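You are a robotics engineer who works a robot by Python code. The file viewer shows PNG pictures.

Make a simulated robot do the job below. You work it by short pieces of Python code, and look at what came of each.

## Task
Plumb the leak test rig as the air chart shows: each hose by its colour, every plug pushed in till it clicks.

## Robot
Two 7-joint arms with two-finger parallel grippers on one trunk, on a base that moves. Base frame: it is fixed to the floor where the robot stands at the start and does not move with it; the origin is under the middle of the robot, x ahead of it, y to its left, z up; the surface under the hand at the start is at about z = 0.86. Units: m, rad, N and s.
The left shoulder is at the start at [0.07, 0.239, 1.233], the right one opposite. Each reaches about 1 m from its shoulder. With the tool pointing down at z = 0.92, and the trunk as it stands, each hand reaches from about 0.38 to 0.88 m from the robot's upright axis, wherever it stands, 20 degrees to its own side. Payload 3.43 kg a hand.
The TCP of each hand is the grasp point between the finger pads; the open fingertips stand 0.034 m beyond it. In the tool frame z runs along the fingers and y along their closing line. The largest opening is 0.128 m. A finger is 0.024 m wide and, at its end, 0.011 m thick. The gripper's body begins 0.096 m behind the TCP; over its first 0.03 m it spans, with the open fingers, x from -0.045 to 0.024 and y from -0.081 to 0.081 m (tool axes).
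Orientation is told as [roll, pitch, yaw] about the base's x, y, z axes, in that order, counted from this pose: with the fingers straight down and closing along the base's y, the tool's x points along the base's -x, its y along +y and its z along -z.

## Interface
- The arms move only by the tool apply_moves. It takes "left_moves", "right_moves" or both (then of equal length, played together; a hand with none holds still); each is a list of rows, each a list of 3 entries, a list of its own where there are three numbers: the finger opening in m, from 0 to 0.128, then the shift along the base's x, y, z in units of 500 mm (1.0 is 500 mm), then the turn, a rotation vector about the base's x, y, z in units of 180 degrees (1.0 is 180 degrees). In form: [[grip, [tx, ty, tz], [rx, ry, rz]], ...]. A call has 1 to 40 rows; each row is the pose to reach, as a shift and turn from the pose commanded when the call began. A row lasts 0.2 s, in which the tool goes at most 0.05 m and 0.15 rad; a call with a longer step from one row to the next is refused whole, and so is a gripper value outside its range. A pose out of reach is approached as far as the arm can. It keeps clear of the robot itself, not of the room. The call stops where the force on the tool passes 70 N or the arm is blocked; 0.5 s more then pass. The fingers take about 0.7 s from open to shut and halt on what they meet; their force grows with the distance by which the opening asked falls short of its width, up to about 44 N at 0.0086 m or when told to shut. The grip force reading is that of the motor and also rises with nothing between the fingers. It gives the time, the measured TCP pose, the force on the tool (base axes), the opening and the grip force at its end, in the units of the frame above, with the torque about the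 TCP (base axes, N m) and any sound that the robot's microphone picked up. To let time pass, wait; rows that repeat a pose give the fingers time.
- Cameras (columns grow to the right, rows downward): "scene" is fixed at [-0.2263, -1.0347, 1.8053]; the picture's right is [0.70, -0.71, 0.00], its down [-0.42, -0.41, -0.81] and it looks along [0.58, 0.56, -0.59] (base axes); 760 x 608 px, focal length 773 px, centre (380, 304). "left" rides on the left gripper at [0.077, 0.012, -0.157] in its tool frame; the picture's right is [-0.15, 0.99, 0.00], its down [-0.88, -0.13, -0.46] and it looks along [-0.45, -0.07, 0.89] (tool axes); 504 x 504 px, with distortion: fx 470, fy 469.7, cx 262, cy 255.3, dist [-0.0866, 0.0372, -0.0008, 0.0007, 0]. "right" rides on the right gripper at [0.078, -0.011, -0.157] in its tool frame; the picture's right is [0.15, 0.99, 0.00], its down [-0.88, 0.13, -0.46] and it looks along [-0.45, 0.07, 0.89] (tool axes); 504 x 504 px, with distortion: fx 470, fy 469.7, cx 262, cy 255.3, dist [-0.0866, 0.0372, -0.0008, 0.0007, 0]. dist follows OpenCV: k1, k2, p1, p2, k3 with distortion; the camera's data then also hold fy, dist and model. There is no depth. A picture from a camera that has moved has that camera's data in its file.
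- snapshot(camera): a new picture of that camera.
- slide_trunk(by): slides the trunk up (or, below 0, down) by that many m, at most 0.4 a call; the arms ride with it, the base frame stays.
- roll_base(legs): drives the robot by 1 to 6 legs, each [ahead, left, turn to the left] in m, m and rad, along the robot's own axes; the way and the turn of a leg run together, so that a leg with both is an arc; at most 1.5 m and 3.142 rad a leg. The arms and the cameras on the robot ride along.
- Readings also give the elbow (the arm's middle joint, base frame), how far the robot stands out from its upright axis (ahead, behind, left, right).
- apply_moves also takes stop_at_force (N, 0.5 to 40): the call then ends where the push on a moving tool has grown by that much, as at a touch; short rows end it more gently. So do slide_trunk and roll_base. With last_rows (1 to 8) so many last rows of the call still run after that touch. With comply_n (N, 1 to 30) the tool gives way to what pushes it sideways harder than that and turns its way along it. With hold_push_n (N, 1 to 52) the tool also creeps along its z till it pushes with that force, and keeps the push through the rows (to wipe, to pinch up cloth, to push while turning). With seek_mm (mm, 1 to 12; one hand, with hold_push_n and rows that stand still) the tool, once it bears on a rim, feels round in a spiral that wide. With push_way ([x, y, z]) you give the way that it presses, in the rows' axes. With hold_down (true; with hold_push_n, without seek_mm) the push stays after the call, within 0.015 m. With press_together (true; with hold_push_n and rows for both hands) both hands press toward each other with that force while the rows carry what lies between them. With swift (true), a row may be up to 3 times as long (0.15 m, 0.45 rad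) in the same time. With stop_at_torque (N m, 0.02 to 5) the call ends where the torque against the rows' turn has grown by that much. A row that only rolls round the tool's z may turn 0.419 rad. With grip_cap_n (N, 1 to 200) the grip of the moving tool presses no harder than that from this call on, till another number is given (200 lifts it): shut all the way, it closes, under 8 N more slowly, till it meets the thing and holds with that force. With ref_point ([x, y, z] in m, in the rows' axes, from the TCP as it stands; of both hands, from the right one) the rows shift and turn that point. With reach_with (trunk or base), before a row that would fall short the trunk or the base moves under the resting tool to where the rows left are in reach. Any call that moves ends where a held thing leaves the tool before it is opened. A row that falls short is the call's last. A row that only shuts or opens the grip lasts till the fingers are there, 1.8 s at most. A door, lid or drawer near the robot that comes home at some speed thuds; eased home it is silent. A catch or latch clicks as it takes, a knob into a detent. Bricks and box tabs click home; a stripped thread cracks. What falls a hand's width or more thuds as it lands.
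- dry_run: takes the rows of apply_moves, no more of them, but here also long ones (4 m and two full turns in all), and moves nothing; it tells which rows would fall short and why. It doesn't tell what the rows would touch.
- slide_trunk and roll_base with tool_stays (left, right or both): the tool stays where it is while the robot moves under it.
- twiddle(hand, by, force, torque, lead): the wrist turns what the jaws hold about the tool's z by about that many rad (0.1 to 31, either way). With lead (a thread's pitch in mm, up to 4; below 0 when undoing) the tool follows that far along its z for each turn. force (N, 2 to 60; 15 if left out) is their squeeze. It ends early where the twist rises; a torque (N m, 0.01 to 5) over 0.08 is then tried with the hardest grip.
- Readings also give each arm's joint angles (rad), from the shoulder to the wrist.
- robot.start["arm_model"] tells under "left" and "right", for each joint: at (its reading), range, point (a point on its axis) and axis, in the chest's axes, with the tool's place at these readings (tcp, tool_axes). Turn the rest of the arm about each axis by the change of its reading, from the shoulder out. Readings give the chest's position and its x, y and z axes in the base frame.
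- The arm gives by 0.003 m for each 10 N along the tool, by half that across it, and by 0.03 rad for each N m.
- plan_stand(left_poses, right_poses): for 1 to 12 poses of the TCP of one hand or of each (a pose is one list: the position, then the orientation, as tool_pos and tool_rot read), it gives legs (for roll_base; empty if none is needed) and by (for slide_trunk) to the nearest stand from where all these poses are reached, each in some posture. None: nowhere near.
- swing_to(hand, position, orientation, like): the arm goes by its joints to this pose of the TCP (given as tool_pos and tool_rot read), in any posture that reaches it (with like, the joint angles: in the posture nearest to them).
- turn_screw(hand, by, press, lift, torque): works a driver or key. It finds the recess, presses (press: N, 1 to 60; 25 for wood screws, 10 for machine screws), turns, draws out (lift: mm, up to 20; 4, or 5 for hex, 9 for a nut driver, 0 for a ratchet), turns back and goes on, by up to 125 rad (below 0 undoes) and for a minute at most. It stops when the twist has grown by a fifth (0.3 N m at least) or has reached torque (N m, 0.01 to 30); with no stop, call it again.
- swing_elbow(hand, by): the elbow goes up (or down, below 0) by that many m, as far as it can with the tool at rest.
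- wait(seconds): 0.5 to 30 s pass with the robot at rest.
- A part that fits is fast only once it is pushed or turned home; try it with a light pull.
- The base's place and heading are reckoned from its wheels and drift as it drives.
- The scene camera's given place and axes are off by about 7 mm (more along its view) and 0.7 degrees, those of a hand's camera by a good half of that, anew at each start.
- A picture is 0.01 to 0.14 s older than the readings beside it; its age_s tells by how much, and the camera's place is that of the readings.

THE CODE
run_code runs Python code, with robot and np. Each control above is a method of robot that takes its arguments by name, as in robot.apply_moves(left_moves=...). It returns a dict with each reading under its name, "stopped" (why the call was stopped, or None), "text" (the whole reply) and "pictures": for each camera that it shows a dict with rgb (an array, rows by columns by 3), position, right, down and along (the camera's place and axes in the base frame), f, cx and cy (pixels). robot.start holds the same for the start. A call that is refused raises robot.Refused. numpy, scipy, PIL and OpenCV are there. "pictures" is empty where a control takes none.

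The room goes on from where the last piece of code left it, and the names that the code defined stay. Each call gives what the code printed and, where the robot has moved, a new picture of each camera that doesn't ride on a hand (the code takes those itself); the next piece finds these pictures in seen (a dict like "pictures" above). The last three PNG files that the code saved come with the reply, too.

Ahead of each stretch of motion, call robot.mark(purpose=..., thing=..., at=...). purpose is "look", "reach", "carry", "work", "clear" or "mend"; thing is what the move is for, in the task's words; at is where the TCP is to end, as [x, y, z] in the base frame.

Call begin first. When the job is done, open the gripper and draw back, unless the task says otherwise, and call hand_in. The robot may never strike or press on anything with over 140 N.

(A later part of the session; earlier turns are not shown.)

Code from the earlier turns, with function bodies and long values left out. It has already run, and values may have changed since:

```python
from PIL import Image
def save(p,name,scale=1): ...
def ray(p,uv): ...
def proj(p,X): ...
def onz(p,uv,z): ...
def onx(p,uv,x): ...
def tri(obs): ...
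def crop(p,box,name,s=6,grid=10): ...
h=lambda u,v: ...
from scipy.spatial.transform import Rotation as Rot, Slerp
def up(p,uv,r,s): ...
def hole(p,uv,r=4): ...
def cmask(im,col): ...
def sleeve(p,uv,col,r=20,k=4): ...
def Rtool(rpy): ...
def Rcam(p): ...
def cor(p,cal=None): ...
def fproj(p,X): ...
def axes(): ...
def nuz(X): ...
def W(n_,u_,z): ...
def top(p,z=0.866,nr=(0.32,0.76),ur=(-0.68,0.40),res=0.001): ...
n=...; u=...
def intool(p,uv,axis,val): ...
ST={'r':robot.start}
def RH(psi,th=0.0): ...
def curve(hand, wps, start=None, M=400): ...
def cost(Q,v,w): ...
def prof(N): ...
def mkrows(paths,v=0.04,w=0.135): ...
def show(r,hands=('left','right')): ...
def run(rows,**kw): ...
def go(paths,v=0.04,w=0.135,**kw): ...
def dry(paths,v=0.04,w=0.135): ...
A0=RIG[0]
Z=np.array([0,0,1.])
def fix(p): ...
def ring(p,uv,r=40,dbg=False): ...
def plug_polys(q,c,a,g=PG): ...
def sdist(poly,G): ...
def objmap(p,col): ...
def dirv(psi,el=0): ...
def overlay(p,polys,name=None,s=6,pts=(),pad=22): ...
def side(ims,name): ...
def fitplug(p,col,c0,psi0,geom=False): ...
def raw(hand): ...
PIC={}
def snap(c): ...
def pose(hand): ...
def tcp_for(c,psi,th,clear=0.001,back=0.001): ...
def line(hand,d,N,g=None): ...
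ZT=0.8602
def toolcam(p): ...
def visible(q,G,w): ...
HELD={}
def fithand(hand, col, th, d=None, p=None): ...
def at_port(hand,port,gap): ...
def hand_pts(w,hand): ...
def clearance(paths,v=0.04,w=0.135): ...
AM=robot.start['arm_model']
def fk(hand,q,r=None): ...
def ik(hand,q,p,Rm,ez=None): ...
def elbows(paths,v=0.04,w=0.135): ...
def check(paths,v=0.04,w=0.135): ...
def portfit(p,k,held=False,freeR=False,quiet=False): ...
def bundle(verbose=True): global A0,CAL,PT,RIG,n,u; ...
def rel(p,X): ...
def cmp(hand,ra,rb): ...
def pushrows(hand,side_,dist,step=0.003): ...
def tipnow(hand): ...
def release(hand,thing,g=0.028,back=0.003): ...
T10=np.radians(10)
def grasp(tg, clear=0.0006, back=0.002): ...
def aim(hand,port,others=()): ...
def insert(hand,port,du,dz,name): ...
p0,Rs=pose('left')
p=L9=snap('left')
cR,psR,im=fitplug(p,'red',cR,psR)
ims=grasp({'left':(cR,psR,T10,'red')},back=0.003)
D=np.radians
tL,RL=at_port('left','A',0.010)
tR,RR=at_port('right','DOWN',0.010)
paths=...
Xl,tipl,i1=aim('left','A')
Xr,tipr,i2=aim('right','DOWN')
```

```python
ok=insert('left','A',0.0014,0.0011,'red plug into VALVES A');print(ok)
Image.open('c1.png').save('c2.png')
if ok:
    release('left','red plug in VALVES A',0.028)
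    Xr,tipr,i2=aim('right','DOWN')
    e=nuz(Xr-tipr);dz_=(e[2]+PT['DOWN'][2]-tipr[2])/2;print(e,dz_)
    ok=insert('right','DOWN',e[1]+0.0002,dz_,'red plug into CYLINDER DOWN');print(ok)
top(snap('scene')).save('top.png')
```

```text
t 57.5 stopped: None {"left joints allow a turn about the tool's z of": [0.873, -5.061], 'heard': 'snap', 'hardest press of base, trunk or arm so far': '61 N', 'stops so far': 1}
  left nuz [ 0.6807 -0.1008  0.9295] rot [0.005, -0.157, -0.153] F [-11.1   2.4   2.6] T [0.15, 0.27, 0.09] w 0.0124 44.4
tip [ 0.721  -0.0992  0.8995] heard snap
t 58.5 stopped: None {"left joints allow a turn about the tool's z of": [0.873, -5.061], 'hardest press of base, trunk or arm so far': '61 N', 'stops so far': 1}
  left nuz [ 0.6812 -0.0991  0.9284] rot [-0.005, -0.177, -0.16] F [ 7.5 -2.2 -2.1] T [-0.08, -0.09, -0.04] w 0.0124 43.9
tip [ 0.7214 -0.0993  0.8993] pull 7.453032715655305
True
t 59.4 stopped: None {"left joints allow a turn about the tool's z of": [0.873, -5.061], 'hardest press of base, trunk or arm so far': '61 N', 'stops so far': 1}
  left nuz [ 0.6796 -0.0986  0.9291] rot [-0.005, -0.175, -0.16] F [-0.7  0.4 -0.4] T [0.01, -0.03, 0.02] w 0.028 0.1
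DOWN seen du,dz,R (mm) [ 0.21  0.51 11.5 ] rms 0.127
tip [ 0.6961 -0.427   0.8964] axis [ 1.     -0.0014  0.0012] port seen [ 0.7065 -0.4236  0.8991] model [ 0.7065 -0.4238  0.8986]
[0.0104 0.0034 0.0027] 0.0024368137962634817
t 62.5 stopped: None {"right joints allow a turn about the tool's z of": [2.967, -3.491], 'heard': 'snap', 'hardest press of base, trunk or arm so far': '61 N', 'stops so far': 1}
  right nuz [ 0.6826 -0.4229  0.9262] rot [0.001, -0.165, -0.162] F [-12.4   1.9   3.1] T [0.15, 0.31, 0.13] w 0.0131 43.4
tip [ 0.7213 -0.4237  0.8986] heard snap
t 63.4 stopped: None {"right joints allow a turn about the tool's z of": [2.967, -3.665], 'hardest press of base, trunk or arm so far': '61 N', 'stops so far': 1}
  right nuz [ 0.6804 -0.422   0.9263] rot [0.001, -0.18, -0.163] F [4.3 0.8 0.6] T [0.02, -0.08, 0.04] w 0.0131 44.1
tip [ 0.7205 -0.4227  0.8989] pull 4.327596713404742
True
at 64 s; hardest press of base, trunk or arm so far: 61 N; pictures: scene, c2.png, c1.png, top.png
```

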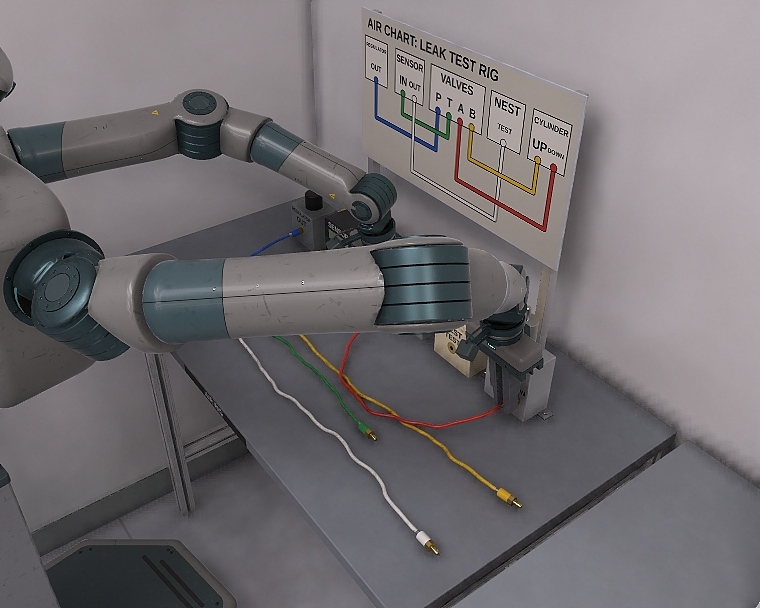

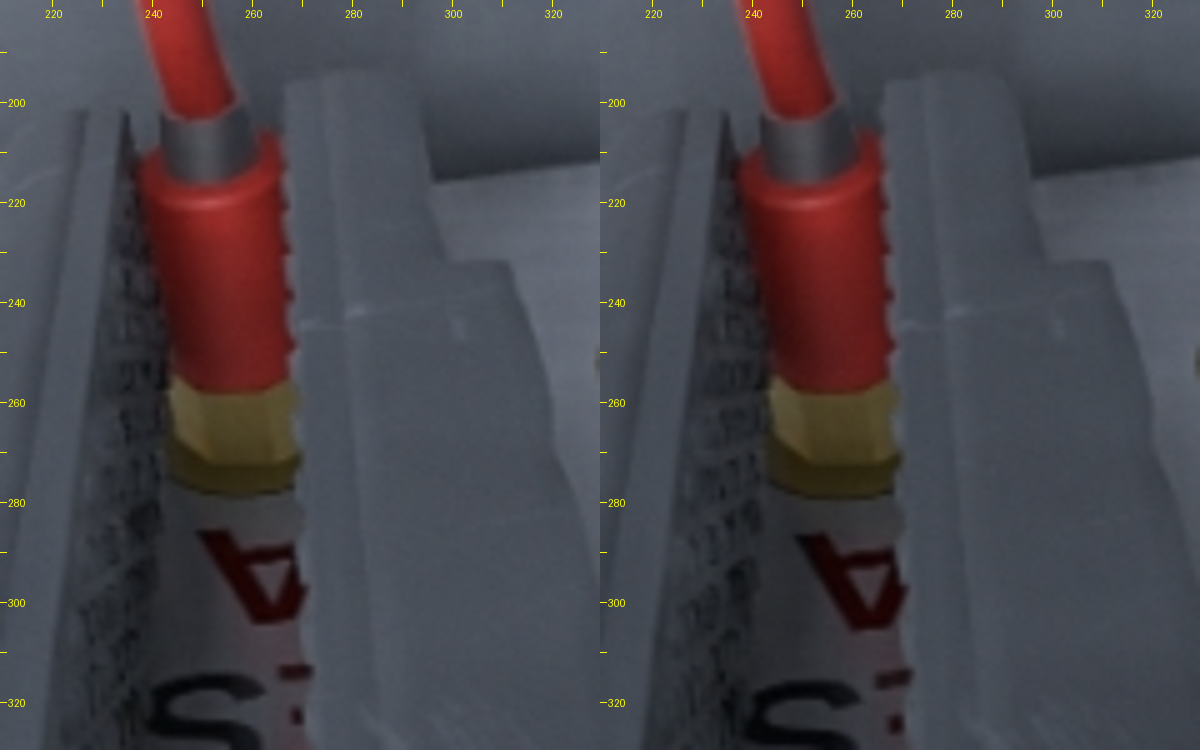

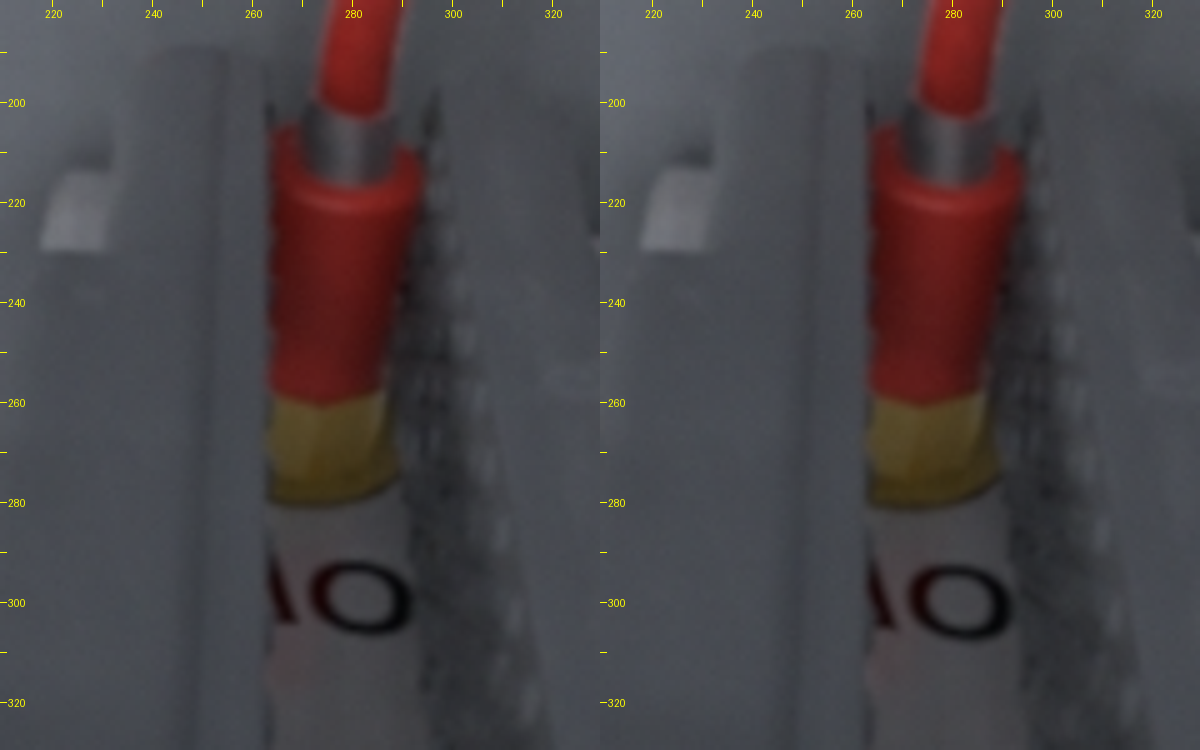

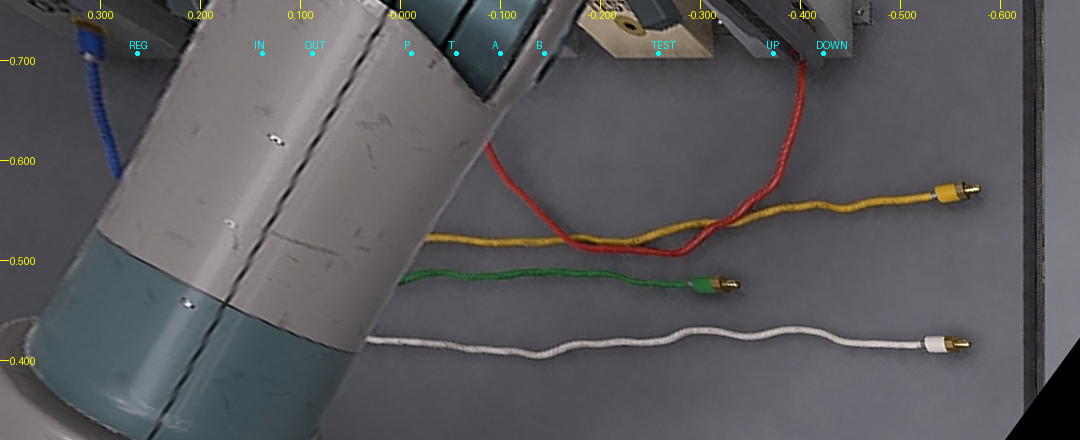

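```python
def ikq(hand,q,p,Rm,j,val):
    q=np.array(q,float);q[j]=val;fr=[i for i in range(7) if i!=j]
    for it in range(80):
        t,Rt,P_,A_=fk(hand,q);e=np.r_[p-t,Rot.from_matrix(Rm@Rt.T).as_rotvec()]
        J=np.vstack([np.cross(A_,t-P_).T,A_.T])[:,fr]
        if np.abs(e).max()<1e-4:return q
        dq=np.linalg.solve(J.T@J+1e-4*np.eye(6),J.T@e);q[fr]+=dq*min(1,0.3/np.abs(dq).max())
ql=np.array(ST['r']['left_joint angles']);qr=np.array(ST['r']['right_joint angles']);print(ql,qr)
for nm,c,hd_ in[('greenL',(0.47,0.245),93),('greenL-.08',(0.47,0.165),93),('whiteL',(0.425,0.094),90),('IN',(0.665,0.1375),0),('OUT',(0.665,0.087),0),('mid',(0.57,0.15),45)]:
  for dzt in(0,0.2):
    t,Rm=tcp_for(W(*c,0.867),A0+D(hd_),T10);t=t-dzt*Z
    o=[]
    for q3 in(-1.95,-2.14,-2.4):
        q=ikq('left',ql,t,Rm,2,q3);o.append(nuz(fk('left',q)[2][3])[1].round(3))
    print(nm,'trunk',dzt,'elbow u',o,q.round(2))
rg=np.array(AM['right']['range']);rng=np.random.default_rng(0)
for nm,c,hd_,z in[('greenR',(0.477,-0.305),-90,0),('T',(0.69,-0.056),0,.031),('Tpre',(0.66,-0.056),0,.031),('yelR',(0.568,-0.58),-85,0),('UP',(0.69,-0.374),0,.031),('whiteR',(0.417,-0.535),-90,0),('TEST',(0.69,-0.2585),0,.031)]:
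    t,Rm=tcp_for(W(*c,0.867),A0+D(hd_),T10);t=t+z*Z;best={}
    for k in range(150):
        q0=rng.uniform(rg[:,0],rg[:,1]);q=ikq('right',q0,t,Rm,2,q0[2])
        if q is None: continue
        q=(q+np.pi)%(2*np.pi)-np.pi;m=np.minimum(q-rg[:,0],rg[:,1]-q).min();E=fk('right',q)[2][3]
        if E[2]<1.1 or m<-0.15: continue
        key=(bool(q[1]>1.57),bool(q[5]>0))
        if m>best.get(key,(-9,))[0]:best[key]=(round(m,2),q.round(2),E.round(2))
    print(nm)
    for k,v in sorted(best.items()):print('   ',*v)
```

```text
[ 1.637 -0.251 -1.915  1.044 -1.496  1.213 -2.   ] [-0.97   2.121  0.459  1.676  1.728 -0.833  0.639]
greenL trunk 0 elbow u [np.float64(0.502), np.float64(0.481), np.float64(0.431)] [ 1.95  0.34 -2.4   2.07 -1.57  0.98 -0.1 ]
greenL trunk 0.2 elbow u [np.float64(0.477), np.float64(0.461), np.float64(0.42)] [ 1.5   0.31 -2.4   1.78 -1.91  0.94 -0.03]
greenL-.08 trunk 0 elbow u [np.float64(0.43), np.float64(0.403), np.float64(0.34)] [ 1.98  0.12 -2.4   2.02 -1.46  0.89 -0.01]
greenL-.08 trunk 0.2 elbow u [np.float64(0.413), np.float64(0.393), np.float64(0.345)] [ 1.5   0.12 -2.4   1.73 -1.83  0.94  0.07]
whiteL trunk 0 elbow u [np.float64(0.362), np.float64(0.327), np.float64(0.245)] [ 2.04 -0.1  -2.4   2.07 -1.42  0.78  0.14]
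whiteL trunk 0.2 elbow u [np.float64(0.361), np.float64(0.337), np.float64(0.28)] [ 1.48 -0.03 -2.4   1.79 -1.86  0.97  0.23]
IN trunk 0 elbow u [np.float64(0.397), np.float64(0.376), np.float64(0.331)] [ 1.88  0.09 -2.4   1.51 -1.3   0.75 -2.06]
IN trunk 0.2 elbow u [np.float64(0.359), np.float64(0.344), np.float64(0.311)] [ 1.47  0.04 -2.4   1.21 -1.55  0.67 -2.03]
OUT trunk 0 elbow u [np.float64(0.355), np.float64(0.333), np.float64(0.286)] [ 1.88 -0.01 -2.4   1.47 -1.25  0.75 -2.03]
OUT trunk 0.2 elbow u [np.float64(0.318), np.float64(0.303), np.float64(0.27)] [ 1.46 -0.05 -2.4   1.15 -1.52  0.69 -2.  ]
mid trunk 0 elbow u [np.float64(0.413), np.float64(0.388), np.float64(0.332)] [ 1.95  0.1  -2.4   1.8  -1.48  0.84 -0.96]
mid trunk 0.2 elbow u [np.float64(0.388), np.float64(0.369), np.float64(0.327)] [ 1.5   0.08 -2.4   1.52 -1.82  0.84 -0.88]
greenR
    0.16 [ 1.07  1.15 -1.3   2.29  1.24 -1.72  2.84] [ 0.25 -0.62  1.14]
    0.22 [ 1.71  1.12 -2.08  2.29 -1.83  1.41 -0.2 ] [ 0.28 -0.61  1.24]
    -0.02 [-1.06  2.22  0.52  2.3   1.35 -1.08  3.02] [ 0.32 -0.57  1.34]
    0.11 [-1.04  2.24  0.5   2.29 -1.79  1.06 -0.11] [ 0.33 -0.57  1.35]
T
    0.71 [ 1.6   0.55 -1.81  1.68  1.4  -1.3   1.32] [ 0.45 -0.44  1.24]
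    0.73 [ 1.62  0.55 -1.84  1.68 -1.73  1.28 -1.82] [ 0.45 -0.44  1.24]
    -0.13 [-1.28  2.7   0.91  1.68  1.61 -0.98  1.35] [ 0.46 -0.4   1.33]
Tpre
    0.71 [ 1.62  0.57 -1.84  1.78  1.38 -1.3   1.41] [ 0.45 -0.45  1.24]
    0.71 [ 1.62  0.57 -1.83  1.78 -1.76  1.3  -1.73] [ 0.45 -0.45  1.24]
    -0.14 [-1.29  2.66  0.95  1.78 -1.6   1.02 -1.7 ] [ 0.45 -0.41  1.32]
yelR
    0.66 [ 1.6   1.46 -1.89  1.7   1.36 -1.35  1.93] [ 0.15 -0.66  1.22]
    0.65 [ 1.52  1.46 -1.79  1.7  -1.78  1.36 -1.21] [ 0.15 -0.66  1.22]
    0.44 [-0.71  2.07 -0.05  1.7   1.73 -0.81  1.94] [ 0.23 -0.62  1.36]
    0.45 [-0.71  1.99  0.04  1.7  -1.49  0.91 -1.18] [ 0.21 -0.63  1.34]
UP
    0.71 [ 1.47  1.15 -1.63  1.7   1.39 -1.3   0.74] [ 0.27 -0.62  1.21]
    0.6 [ 1.5   1.15 -1.67  1.7  -1.74  1.28 -2.4 ] [ 0.28 -0.62  1.21]
    0.16 [-1.    2.23  0.45  1.7   1.75 -0.78  0.74] [ 0.32 -0.57  1.36]
    0.22 [-0.93  2.34  0.27  1.7  -1.25  0.64 -2.46] [ 0.33 -0.54  1.39]
whiteR
    0.32 [ 1.82  0.11  2.1   2.19 -1.33 -0.84 -0.61] [ 0.49 -0.31  1.32]
    0.32 [1.63 0.02 1.94 2.19 1.84 1.08 2.61] [ 0.5  -0.28  1.25]
    0.32 [ 0.34  1.79 -0.86  2.19  1.29 -1.15  2.33] [ 0.07 -0.66  1.31]
    0.32 [ 1.31  1.73 -1.67  2.19 -1.89  1.37 -0.89] [ 0.04 -0.67  1.24]
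TEST
    0.74 [ 1.6   0.96 -1.81  1.77  1.39 -1.26  1.01] [ 0.34 -0.57  1.23]
    0.73 [ 1.62  0.96 -1.83  1.77 -1.74  1.25 -2.13] [ 0.34 -0.57  1.24]
    -0.01 [-1.16  2.32  0.74  1.77  1.59 -0.92  1.04] [ 0.37 -0.54  1.33]
    -0.02 [-0.97  2.58  0.29  1.77 -1.24  0.55 -2.2 ] [ 0.39 -0.46  1.41]
at 64 s; hardest press of base, trunk or arm so far: 61 N; pictures: none, as the robot has not moved
```

```python
cG=W(0.477,-0.305,ZT+.0073);psG=A0-D(88)
tG,RG=tcp_for(cG,psG,T10)
for st,hd_ in[((0.62,-0.44,1.01),-10),((0.55,-0.46,1.02),-45),((0.5,-0.42,1.02),-60)]:
    qa=qr.copy()
    for s_ in np.linspace(0,1,8): qa=ik('right',qa,pose('right')[0]*(1-s_)+W(*st)*s_,RH(A0+D(hd_)*s_,T10))
    for q3 in(-1.0,-1.35):
        qb=ikq('right',[1.07,1.15,-1.3,2.29,1.24,-1.72,2.84],tG+0.09*Z,RG,2,q3)
        print(st,qa.round(2),qb.round(2))
        print('  ',[tuple(nuz(fk('right',qa+(qb-qa)*s_)[0]).round(2).tolist()) for s_ in np.linspace(0,1,7)],'elbow z',[round(float(fk('right',qa+(qb-qa)*s_)[2][3,2]),2) for s_ in(0,.5,1)])
```

```text
(0.62, -0.44, 1.01) [-0.63  1.99  0.35  1.86  1.68 -1.06  0.84] [ 1.07  1.13 -1.    2.34  1.44 -1.96  2.82]
   [(0.62, -0.44, 1.01), (0.56, -0.48, 1.0), (0.51, -0.48, 0.98), (0.48, -0.45, 0.96), (0.47, -0.4, 0.95), (0.47, -0.34, 0.96), (0.48, -0.3, 0.99)] elbow z [1.36, 1.22, 1.15]
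(0.62, -0.44, 1.01) [-0.63  1.99  0.35  1.86  1.68 -1.06  0.84] [ 1.35  1.18 -1.35  2.34  1.47 -1.81  2.84]
   [(0.62, -0.44, 1.01), (0.56, -0.49, 1.0), (0.51, -0.48, 0.98), (0.48, -0.44, 0.95), (0.47, -0.39, 0.94), (0.47, -0.33, 0.96), (0.48, -0.3, 0.99)] elbow z [1.36, 1.23, 1.2]
(0.55, -0.46, 1.02) [-0.36  1.91  0.15  2.05  1.57 -1.22  1.54] [ 1.07  1.13 -1.    2.34  1.44 -1.96  2.82]
   [(0.55, -0.46, 1.02), (0.51, -0.47, 1.0), (0.48, -0.46, 0.98), (0.46, -0.43, 0.96), (0.46, -0.38, 0.96), (0.47, -0.34, 0.96), (0.48, -0.3, 0.99)] elbow z [1.36, 1.21, 1.15]
(0.55, -0.46, 1.02) [-0.36  1.91  0.15  2.05  1.57 -1.22  1.54] [ 1.35  1.18 -1.35  2.34  1.47 -1.81  2.84]
   [(0.55, -0.46, 1.02), (0.51, -0.48, 1.0), (0.48, -0.46, 0.98), (0.46, -0.42, 0.96), (0.46, -0.37, 0.95), (0.47, -0.33, 0.96), (0.48, -0.3, 0.99)] elbow z [1.36, 1.22, 1.2]
(0.5, -0.42, 1.02) [-0.32  1.94  0.12  2.23  1.56 -1.25  1.98] [ 1.07  1.13 -1.    2.34  1.44 -1.96  2.82]
   [(0.5, -0.42, 1.02), (0.47, -0.44, 1.01), (0.45, -0.44, 0.99), (0.44, -0.41, 0.97), (0.45, -0.38, 0.96), (0.46, -0.34, 0.97), (0.48, -0.3, 0.99)] elbow z [1.37, 1.22, 1.15]
(0.5, -0.42, 1.02) [-0.32  1.94  0.12  2.23  1.56 -1.25  1.98] [ 1.35  1.18 -1.35  2.34  1.47 -1.81  2.84]
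   [(0.5, -0.42, 1.02), (0.47, -0.44, 1.01), (0.45, -0.44, 0.98), (0.44, -0.41, 0.96), (0.45, -0.37, 0.96), (0.46, -0.33, 0.96), (0.48, -0.3, 0.99)] elbow z [1.37, 1.23, 1.2]
at 64 s; hardest press of base, trunk or arm so far: 61 N; pictures: none, as the robot has not moved
```

```python
release('right','red plug in CYLINDER DOWN',0.028,0.002)
pl_,Rl_=pose('left');pr_,Rr_=pose('right')
wl=W(0.53,0.04,1.04);wr=W(0.61,-0.44,1.035)
paths={'left':[(pl_+0.09*Z-0.03*n,Rl_,None),(wl,RH(A0+D(40),T10),None)],
'right':[(pr_+0.05*Z-0.02*n,Rr_,None),(wr,RH(A0-D(10),T10),None)]}
check(paths)
robot.mark(purpose='clear',thing='red hose',at=wr.tolist())
r=go(paths)
qb=ikq('right',[1.07,1.15,-1.3,2.29,1.24,-1.72,2.84],tG+0.10*Z,RG,2,-1.35)
robot.mark(purpose='reach',thing="green hose's right plug",at=tG.tolist())
try:
    r=robot.swing_to(hand='right',position=(tG+0.10*Z).tolist(),orientation=[0,-T10,psG],like=qb.tolist());ST['r']=r;show(r);print(r['right_joint angles'],r['right_elbow'])
except robot.Refused as e: print('refused',e)
side([Image.fromarray(snap(k)['rgb']).resize((756,756)) for k in('left','right')],'l.png')
Image.fromarray(np.vstack([np.array(top(p)) for p in(snap('scene'),PIC['left'])])).save('top.png')
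```

```text
t 64.4 stopped: None {"right joints allow a turn about the tool's z of": [2.967, -3.665], 'hardest press of base, trunk or arm so far': '61 N', 'stops so far': 1}
  right nuz [ 0.6807 -0.4231  0.9246] rot [0.001, -0.18, -0.163] F [ 1.   0.1 -0.2] T [-0.03, -0.04, -0.01] w 0.0277 0.1
left near {'valves': (0.0109, 0)} lowest 0.8982
right near {'cyl': (0.0102, 0), 'barrel': (0.0119, 0), 'rod': (0.0269, 0)} lowest 0.8929
hands apart 0.163
left elbow max u 0.327 (wall 0.467) min z 1.25 end [0.4265 0.327  1.3862] q [ 1.96  0.11 -1.9   1.85 -1.41  1.31 -0.94] joint margin 0.16
right elbow max u -0.547 (wall 0.467) min z 1.34 end [ 0.2858 -0.5939  1.3672] q [-0.53  1.97  0.34  1.91  1.69 -1.13  0.85] joint margin 0.19
rows [10, 10] every row is in reach
t 66.9 stopped: None {"left joints allow a turn about the tool's z of": [1.92, -4.363], "right joints allow a turn about the tool's z of": [2.618, -3.84], 'hardest press of base, trunk or arm so far': '61 N', 'stops so far': 1}
  left nuz [0.5303 0.0387 1.0407] rot [0.003, -0.17, 0.539] F [ 0.4  0.7 -0.7] T [-0.01, -0.02, -0.01] w 0.028 0.1
  right nuz [ 0.6104 -0.4394  1.0365] rot [0.002, -0.173, -0.332] F [-0.3 -0.1  0.3] T [-0.01, 0.01, 0.01] w 0.0277 0.1
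t 72.8 stopped: None {'hardest press of base, trunk or arm so far': '61 N', 'stops so far': 1}
  left nuz [0.5299 0.0386 1.0412] rot [0.003, -0.17, 0.538] F [ 0.2 -0.2  0.4] T [0.01, -0.02, -0.02] w 0.028 0.1
  right nuz [ 0.4767 -0.2992  0.9972] rot [0.003, -0.171, -1.697] F [-0.1 -0.4  0. ] T [0.01, -0.01, 0.03] w 0.0277 0.0
[1.351, 1.178, -1.297, 2.353, 1.506, -1.845, 2.848] [0.261, -0.623, 1.1953]
at 73 s; hardest press of base, trunk or arm so far: 61 N; pictures: scene, l.png, top.png
```

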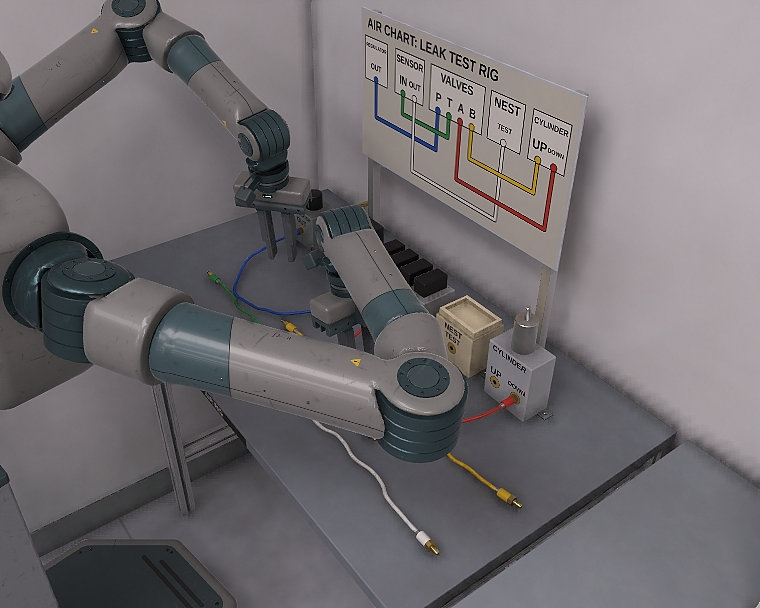

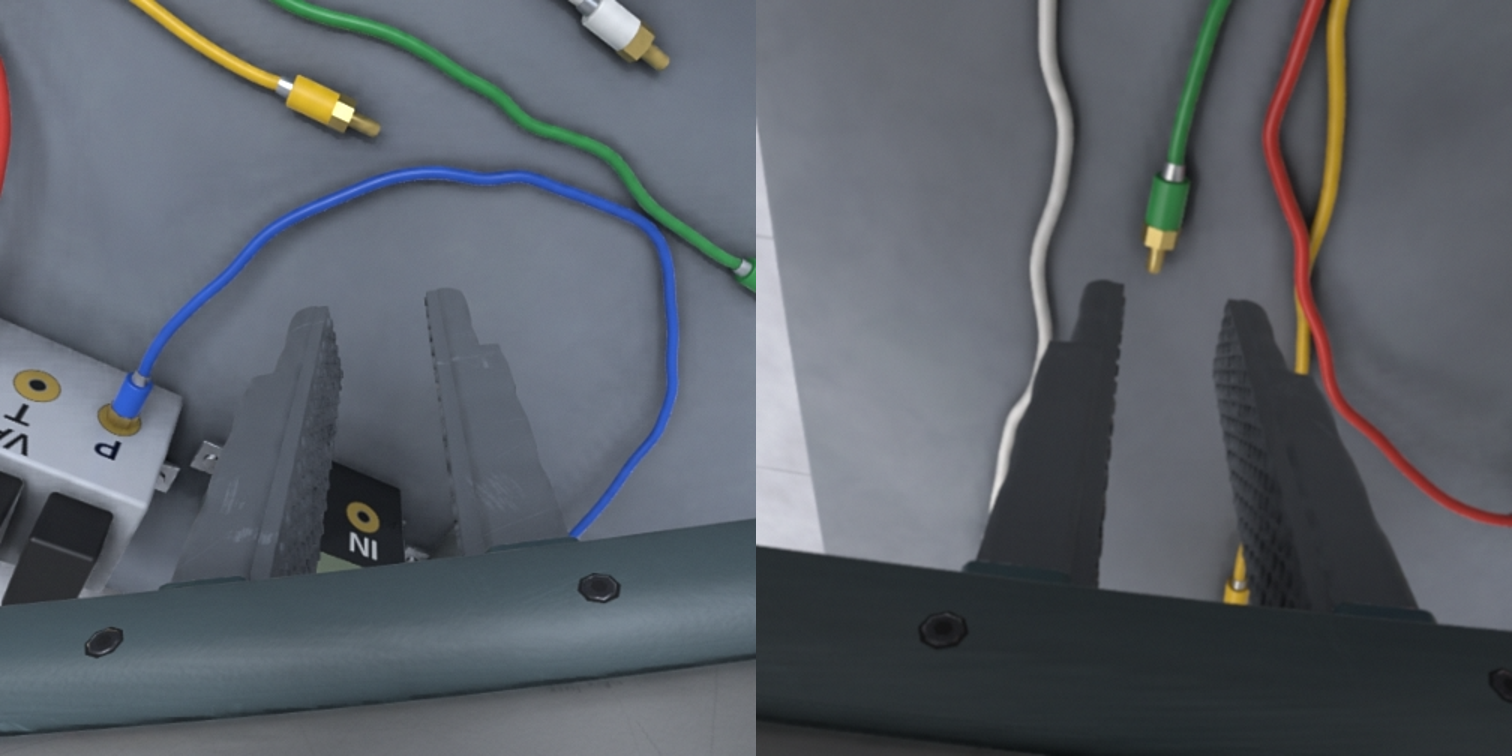

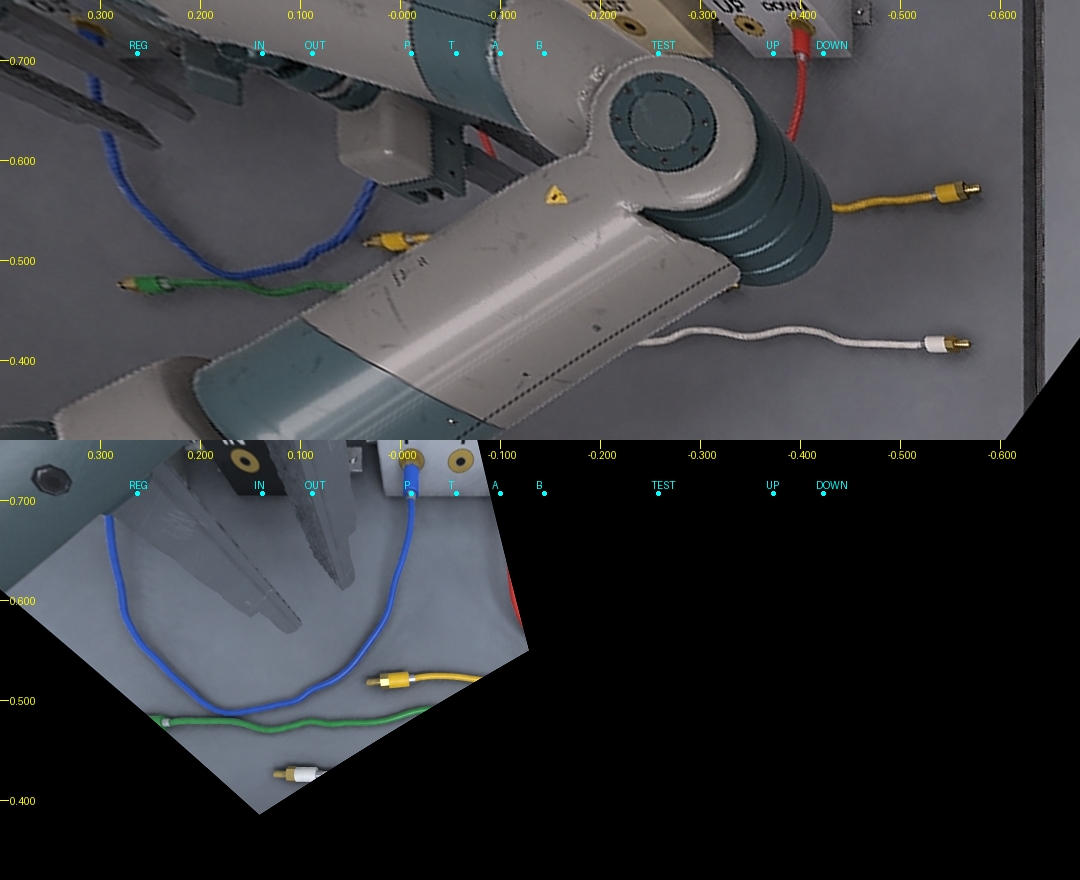

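```python
cG,psG,i1=fitplug(PIC['right'],'gre',cG,psG)
cY,psY,i2=fitplug(PIC['left'],'yel',W(0.521,0.002,ZT+.0073),A0+D(94))
L10=PIC['left']
t_,R_=tcp_for(cG,psG,T10);check({'right':[(t_,R_,None)]})
tL,RL=tcp_for(cY,psY,T10);Rm=RH(A0,T10);te=PT['B']+0.021*n-Rm@np.array([-.034,0,.035])
pp={'left':[(tL,RL,None),(tL,RL,None),(te-0.09*n+0.04*Z,Rm,None),(te,Rm,None)]};elbows(pp)
side([i1,i2],'c1.png')
```

```text
gre nuz [ 0.4751 -0.3078  0.8675] heading -89.8 rms 0.139 []
yel nuz [0.52   0.002  0.8675] heading 95.0 rms 0.178 []
right near {} lowest 0.8612
hands apart 0.086
right elbow max u -0.573 (wall 0.467) min z 1.16 end [ 0.35   -0.5733  1.157 ] q [ 1.17  1.17 -1.41  2.31  1.26 -1.69  2.86] joint margin 0.14
rows [4] every row is in reach
left elbow max u 0.321 (wall 0.467) min z 1.23 end [0.4422 0.1198 1.2345] q [ 1.61 -0.39 -1.93  0.83 -1.44  1.23 -2.08] joint margin 0.01
at 73 s; hardest press of base, trunk or arm so far: 61 N; pictures: scene, c1.png
```

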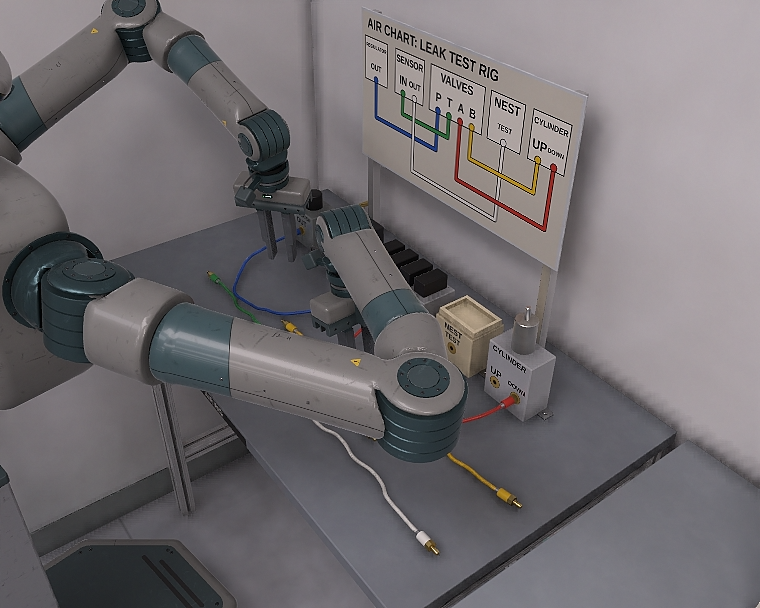

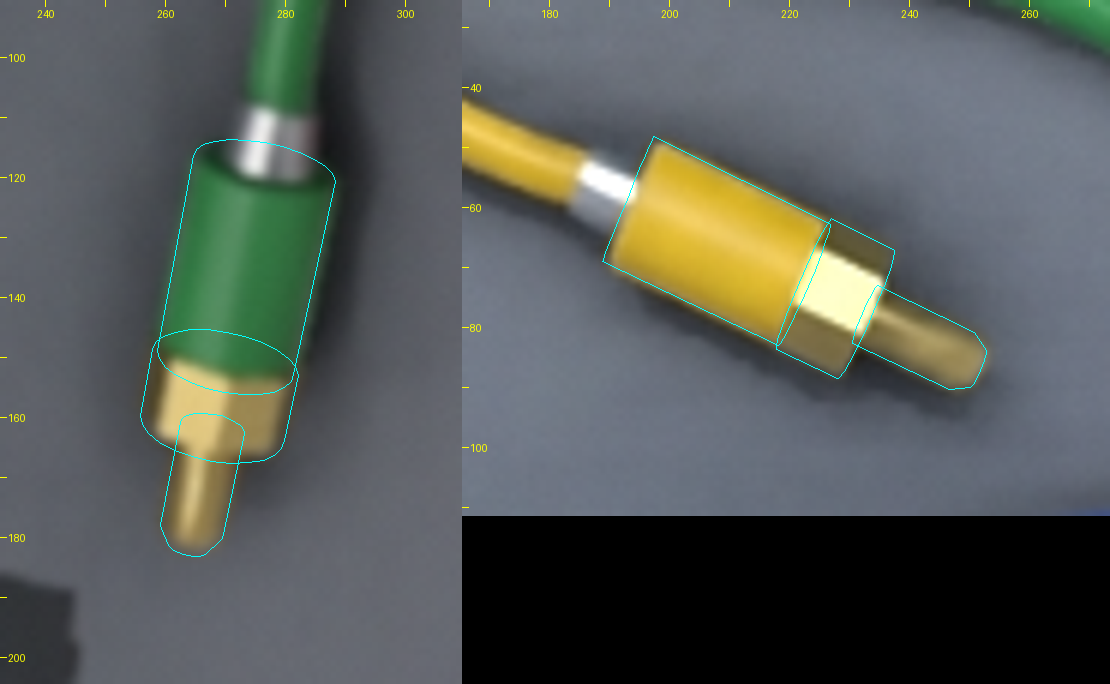

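```python
ims=grasp({'right':(cG,psG,T10,'gre')},clear=0.0008)
if ims and 0.011<ST['r']['right_grip_width']<0.017:
    T12=D(12);tL,RL=tcp_for(cY,psY,T12)
    pr_,Rr_=pose('right');er=W(0.475,-0.50,0.93)
    paths={'left':[(tL+0.12*Z+0.015*u,RH(psY-0.3,T12),None),(tL+0.05*Z,RL,None)],'right':[(pr_+0.03*Z-0.03*u,Rr_,None),(er,RH(A0-D(88),T10),None)]}
    check(paths,0.03,0.12)
    robot.mark(purpose='carry',thing="green hose drawn away from the wall; left hand to the yellow hose's left plug",at=er.tolist())
    r=go(paths,0.03,0.12)
    p=snap('left');save(p,'l.png',2)
    cY,psY,i2=fitplug(p,'yel',cY,psY);ims.append(i2)
side(ims,'c1.png');top(snap('scene')).save('top.png')
```

```text
t 75.0 stopped: None {"right joints allow a turn about the tool's z of": [0.175, -5.934], 'hardest press of base, trunk or arm so far': '61 N', 'stops so far': 1}
  right nuz [ 0.4752 -0.3011  0.8959] rot [-0.005, -0.177, -1.728] F [0.5 0.3 0. ] T [-0.01, 0.01, 0.03] w 0.0277 0.1
t 75.5 stopped: None {'left_mean force': [-0.18, -0.03, 0.12], 'right_mean force': [0.19, 0.22, -0.3], "right joints allow a turn about the tool's z of": [0.175, -5.934], 'hardest press of base, trunk or arm so far': '61 N', 'stops so far': 1}
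  right nuz [ 0.4755 -0.3012  0.8956] rot [-0.005, -0.175, -1.728] F [-0.7  0.3 -0.4] T [-0.03, 0.01, 0.01] w 0.0144 43.9
right gre in tool [-0.0026 -0.0003  0.0294] [-0.9847 -0.011   0.1736] tip [-0.0336 -0.0007  0.0349]
left near {} lowest 0.9112
right near {} lowest 0.8633
hands apart 0.119
left elbow max u 0.321 (wall 0.467) min z 1.34 end [0.4469 0.2344 1.3426] q [ 1.87 -0.12 -2.07  1.63 -1.27  1.25 -0.05] joint margin 0.28
right elbow max u -0.574 (wall 0.467) min z 1.16 end [ 0.1974 -0.6459  1.2295] q [ 1.18  1.6  -1.4   2.13  1.32 -1.49  2.26] joint margin 0.15
rows [11, 11] every row is in reach
t 78.3 stopped: None {"left joints allow a turn about the tool's z of": [2.967, -3.142], "right joints allow a turn about the tool's z of": [0.698, -5.236], 'hardest press of base, trunk or arm so far': '61 N', 'stops so far': 1}
  left nuz [ 0.5194 -0.005   0.9471] rot [-0.004, -0.211, 1.498] F [ 0.9 -0.2 -0.2] T [0.0, -0.01, 0.0] w 0.028 0.0
  right nuz [ 0.4741 -0.5004  0.9303] rot [0.004, -0.179, -1.697] F [ 0.6  0.2 -0.5] T [-0.03, -0.01, 0.01] w 0.0144 43.9
yel nuz [0.5197 0.0022 0.8675] heading 96.1 rms 0.186 []
at 79 s; hardest press of base, trunk or arm so far: 61 N; pictures: scene, l.png, c1.png, top.png
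```

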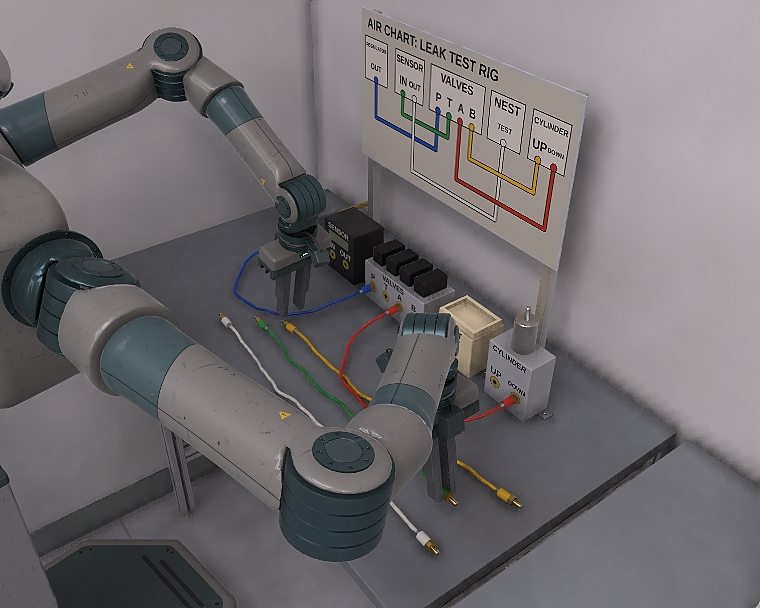

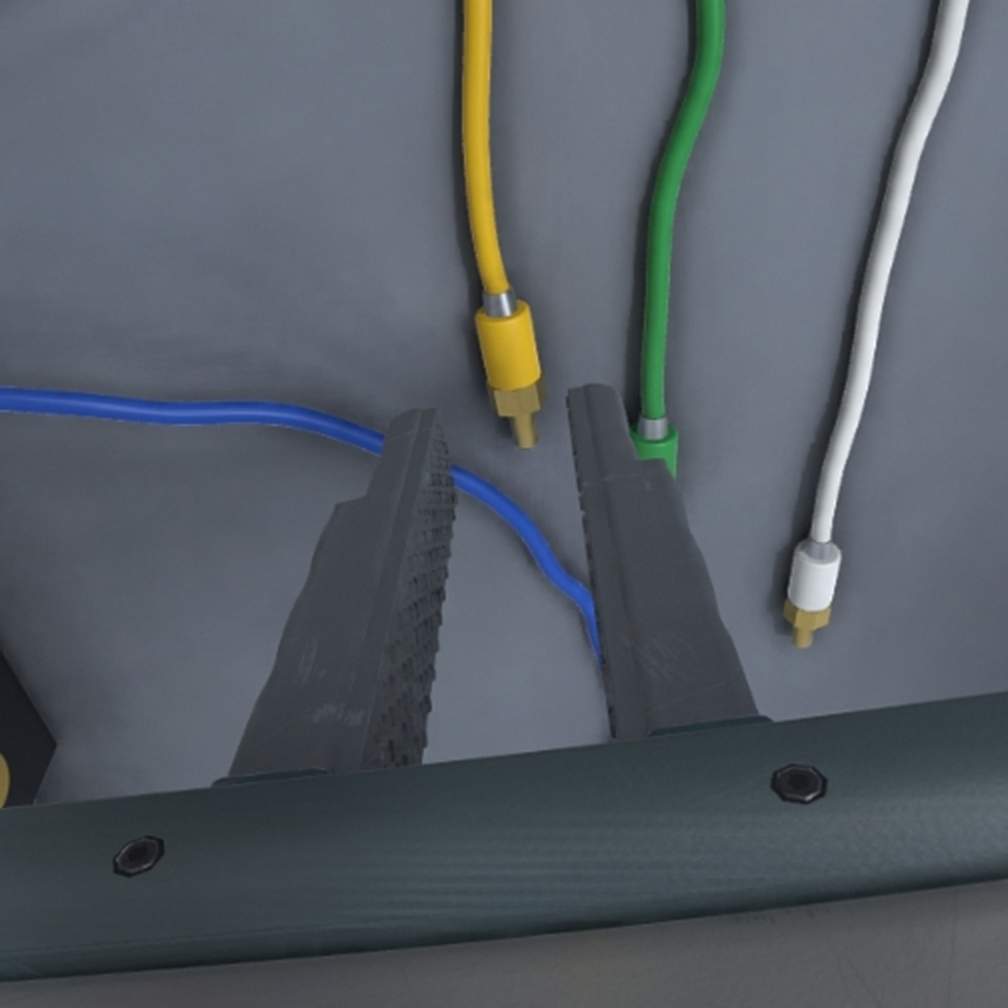

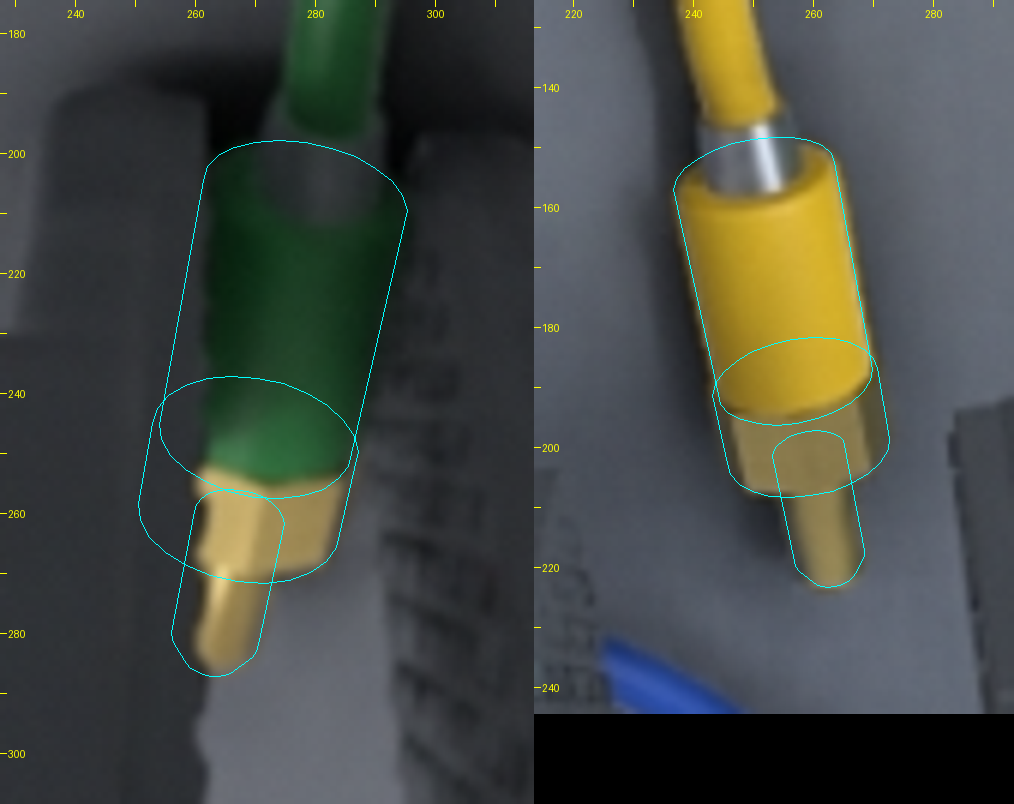

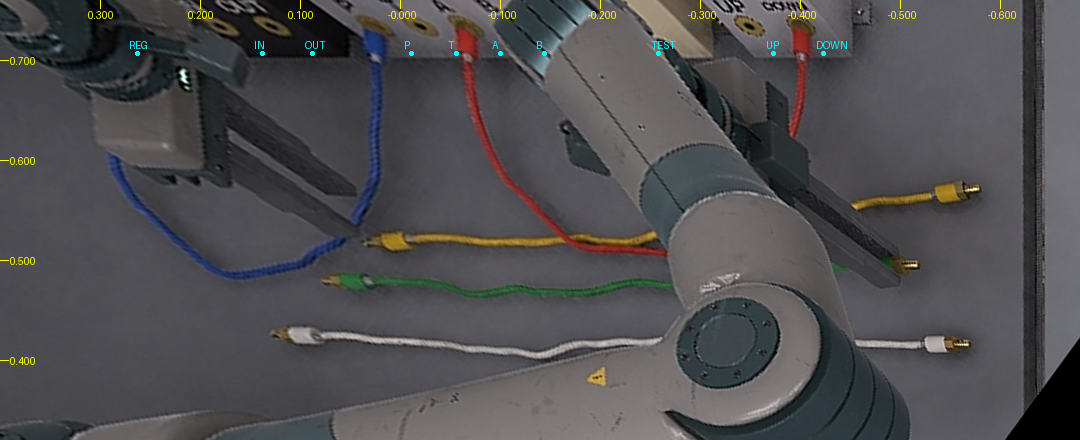

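```python
ims=grasp({'left':(cY,psY,T12,'yel')},clear=0.0005,back=0.0015)
if ims and 0.011<ST['r']['left_grip_width']<0.017:
    tL,RL=at_port('left','B',0.009);tL=tL+0.001*u+0.0005*Z
    paths={'left':[(W(0.53,-0.008,0.95),RH(A0+D(75),T12),None),(W(0.595,-0.07,0.965),RH(A0+D(15),T12),None),(W(0.64,-0.147,0.958),RH(A0,T12),None),(tL,RL,None)]}
    check(paths,0.03,0.12)
side(ims,'c1.png')
```

```text
t 80.4 stopped: None {"left joints allow a turn about the tool's z of": [2.967, -3.142], 'hardest press of base, trunk or arm so far': '61 N', 'stops so far': 1}
  left nuz [ 0.5179 -0.0056  0.8967] rot [0.001, -0.215, 1.515] F [ 0.1  0.4 -0.3] T [0.01, 0.01, 0.01] w 0.028 0.0
t 81.0 stopped: None {'left_mean force': [0.22, 0.13, 0.02], 'right_mean force': [0.39, 0.32, 0.04], "left joints allow a turn about the tool's z of": [2.967, -3.142], 'hardest press of base, trunk or arm so far': '61 N', 'stops so far': 1}
  left nuz [ 0.5185 -0.0058  0.8964] rot [0.001, -0.217, 1.515] F [-1.1 -0.2 -0.8] T [-0.02, -0.01, 0.03] w 0.0141 44.5
left yel in tool [-0.0015  0.0001  0.0296] [-0.978   0.0192  0.2079] tip [-0.0323  0.0007  0.0362]
left near {'valves': (0.0095, 18)} lowest 0.863
hands apart 0.162
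left elbow max u 0.231 (wall 0.467) min z 1.25 end [0.4478 0.1419 1.2547] q [ 1.66 -0.34 -1.96  1.04 -1.48  1.18 -1.92] joint margin 0.06
rows [19] every row is in reach
at 81 s; hardest press of base, trunk or arm so far: 61 N; pictures: scene, c1.png
```

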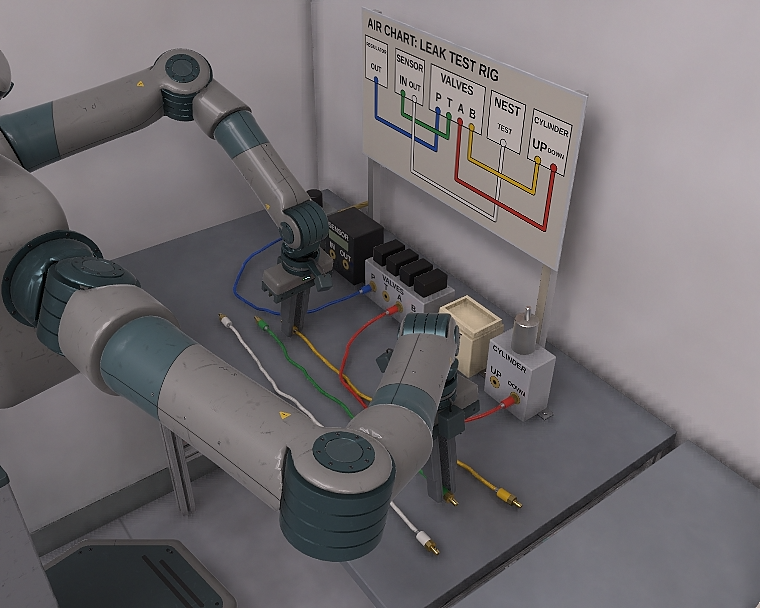

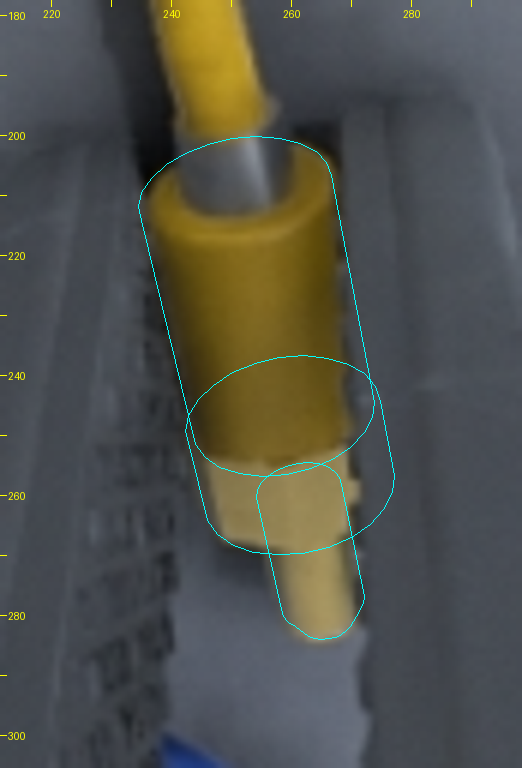

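```python
robot.mark(purpose='carry',thing='yellow plug to VALVES B',at=tL.tolist())
r=go(paths,0.03,0.12)
X,tip,im=aim('left','B');im.save('c1.png');save(PIC['left'],'l.png',2);top(snap('scene')).save('top.png')
```

```text
t 85.4 stopped: None {"left joints allow a turn about the tool's z of": [1.047, -4.887], 'hardest press of base, trunk or arm so far': '61 N', 'stops so far': 1}
  left nuz [ 0.6592 -0.143   0.9301] rot [-0.002, -0.206, -0.15] F [-0.4  0.4  0.5] T [0.0, 0.01, -0.03] w 0.0141 43.9
B seen du,dz,R (mm) [ 1.72  1.86 11.5 ] rms 0.133
tip [ 0.698  -0.1422  0.9007] axis [ 0.9996  0.0283 -0.0033] port seen [ 0.7065 -0.1424  0.9004] model [ 0.7065 -0.1441  0.8986]
at 86 s; hardest press of base, trunk or arm so far: 61 N; pictures: scene, c1.png, l.png, top.png
```

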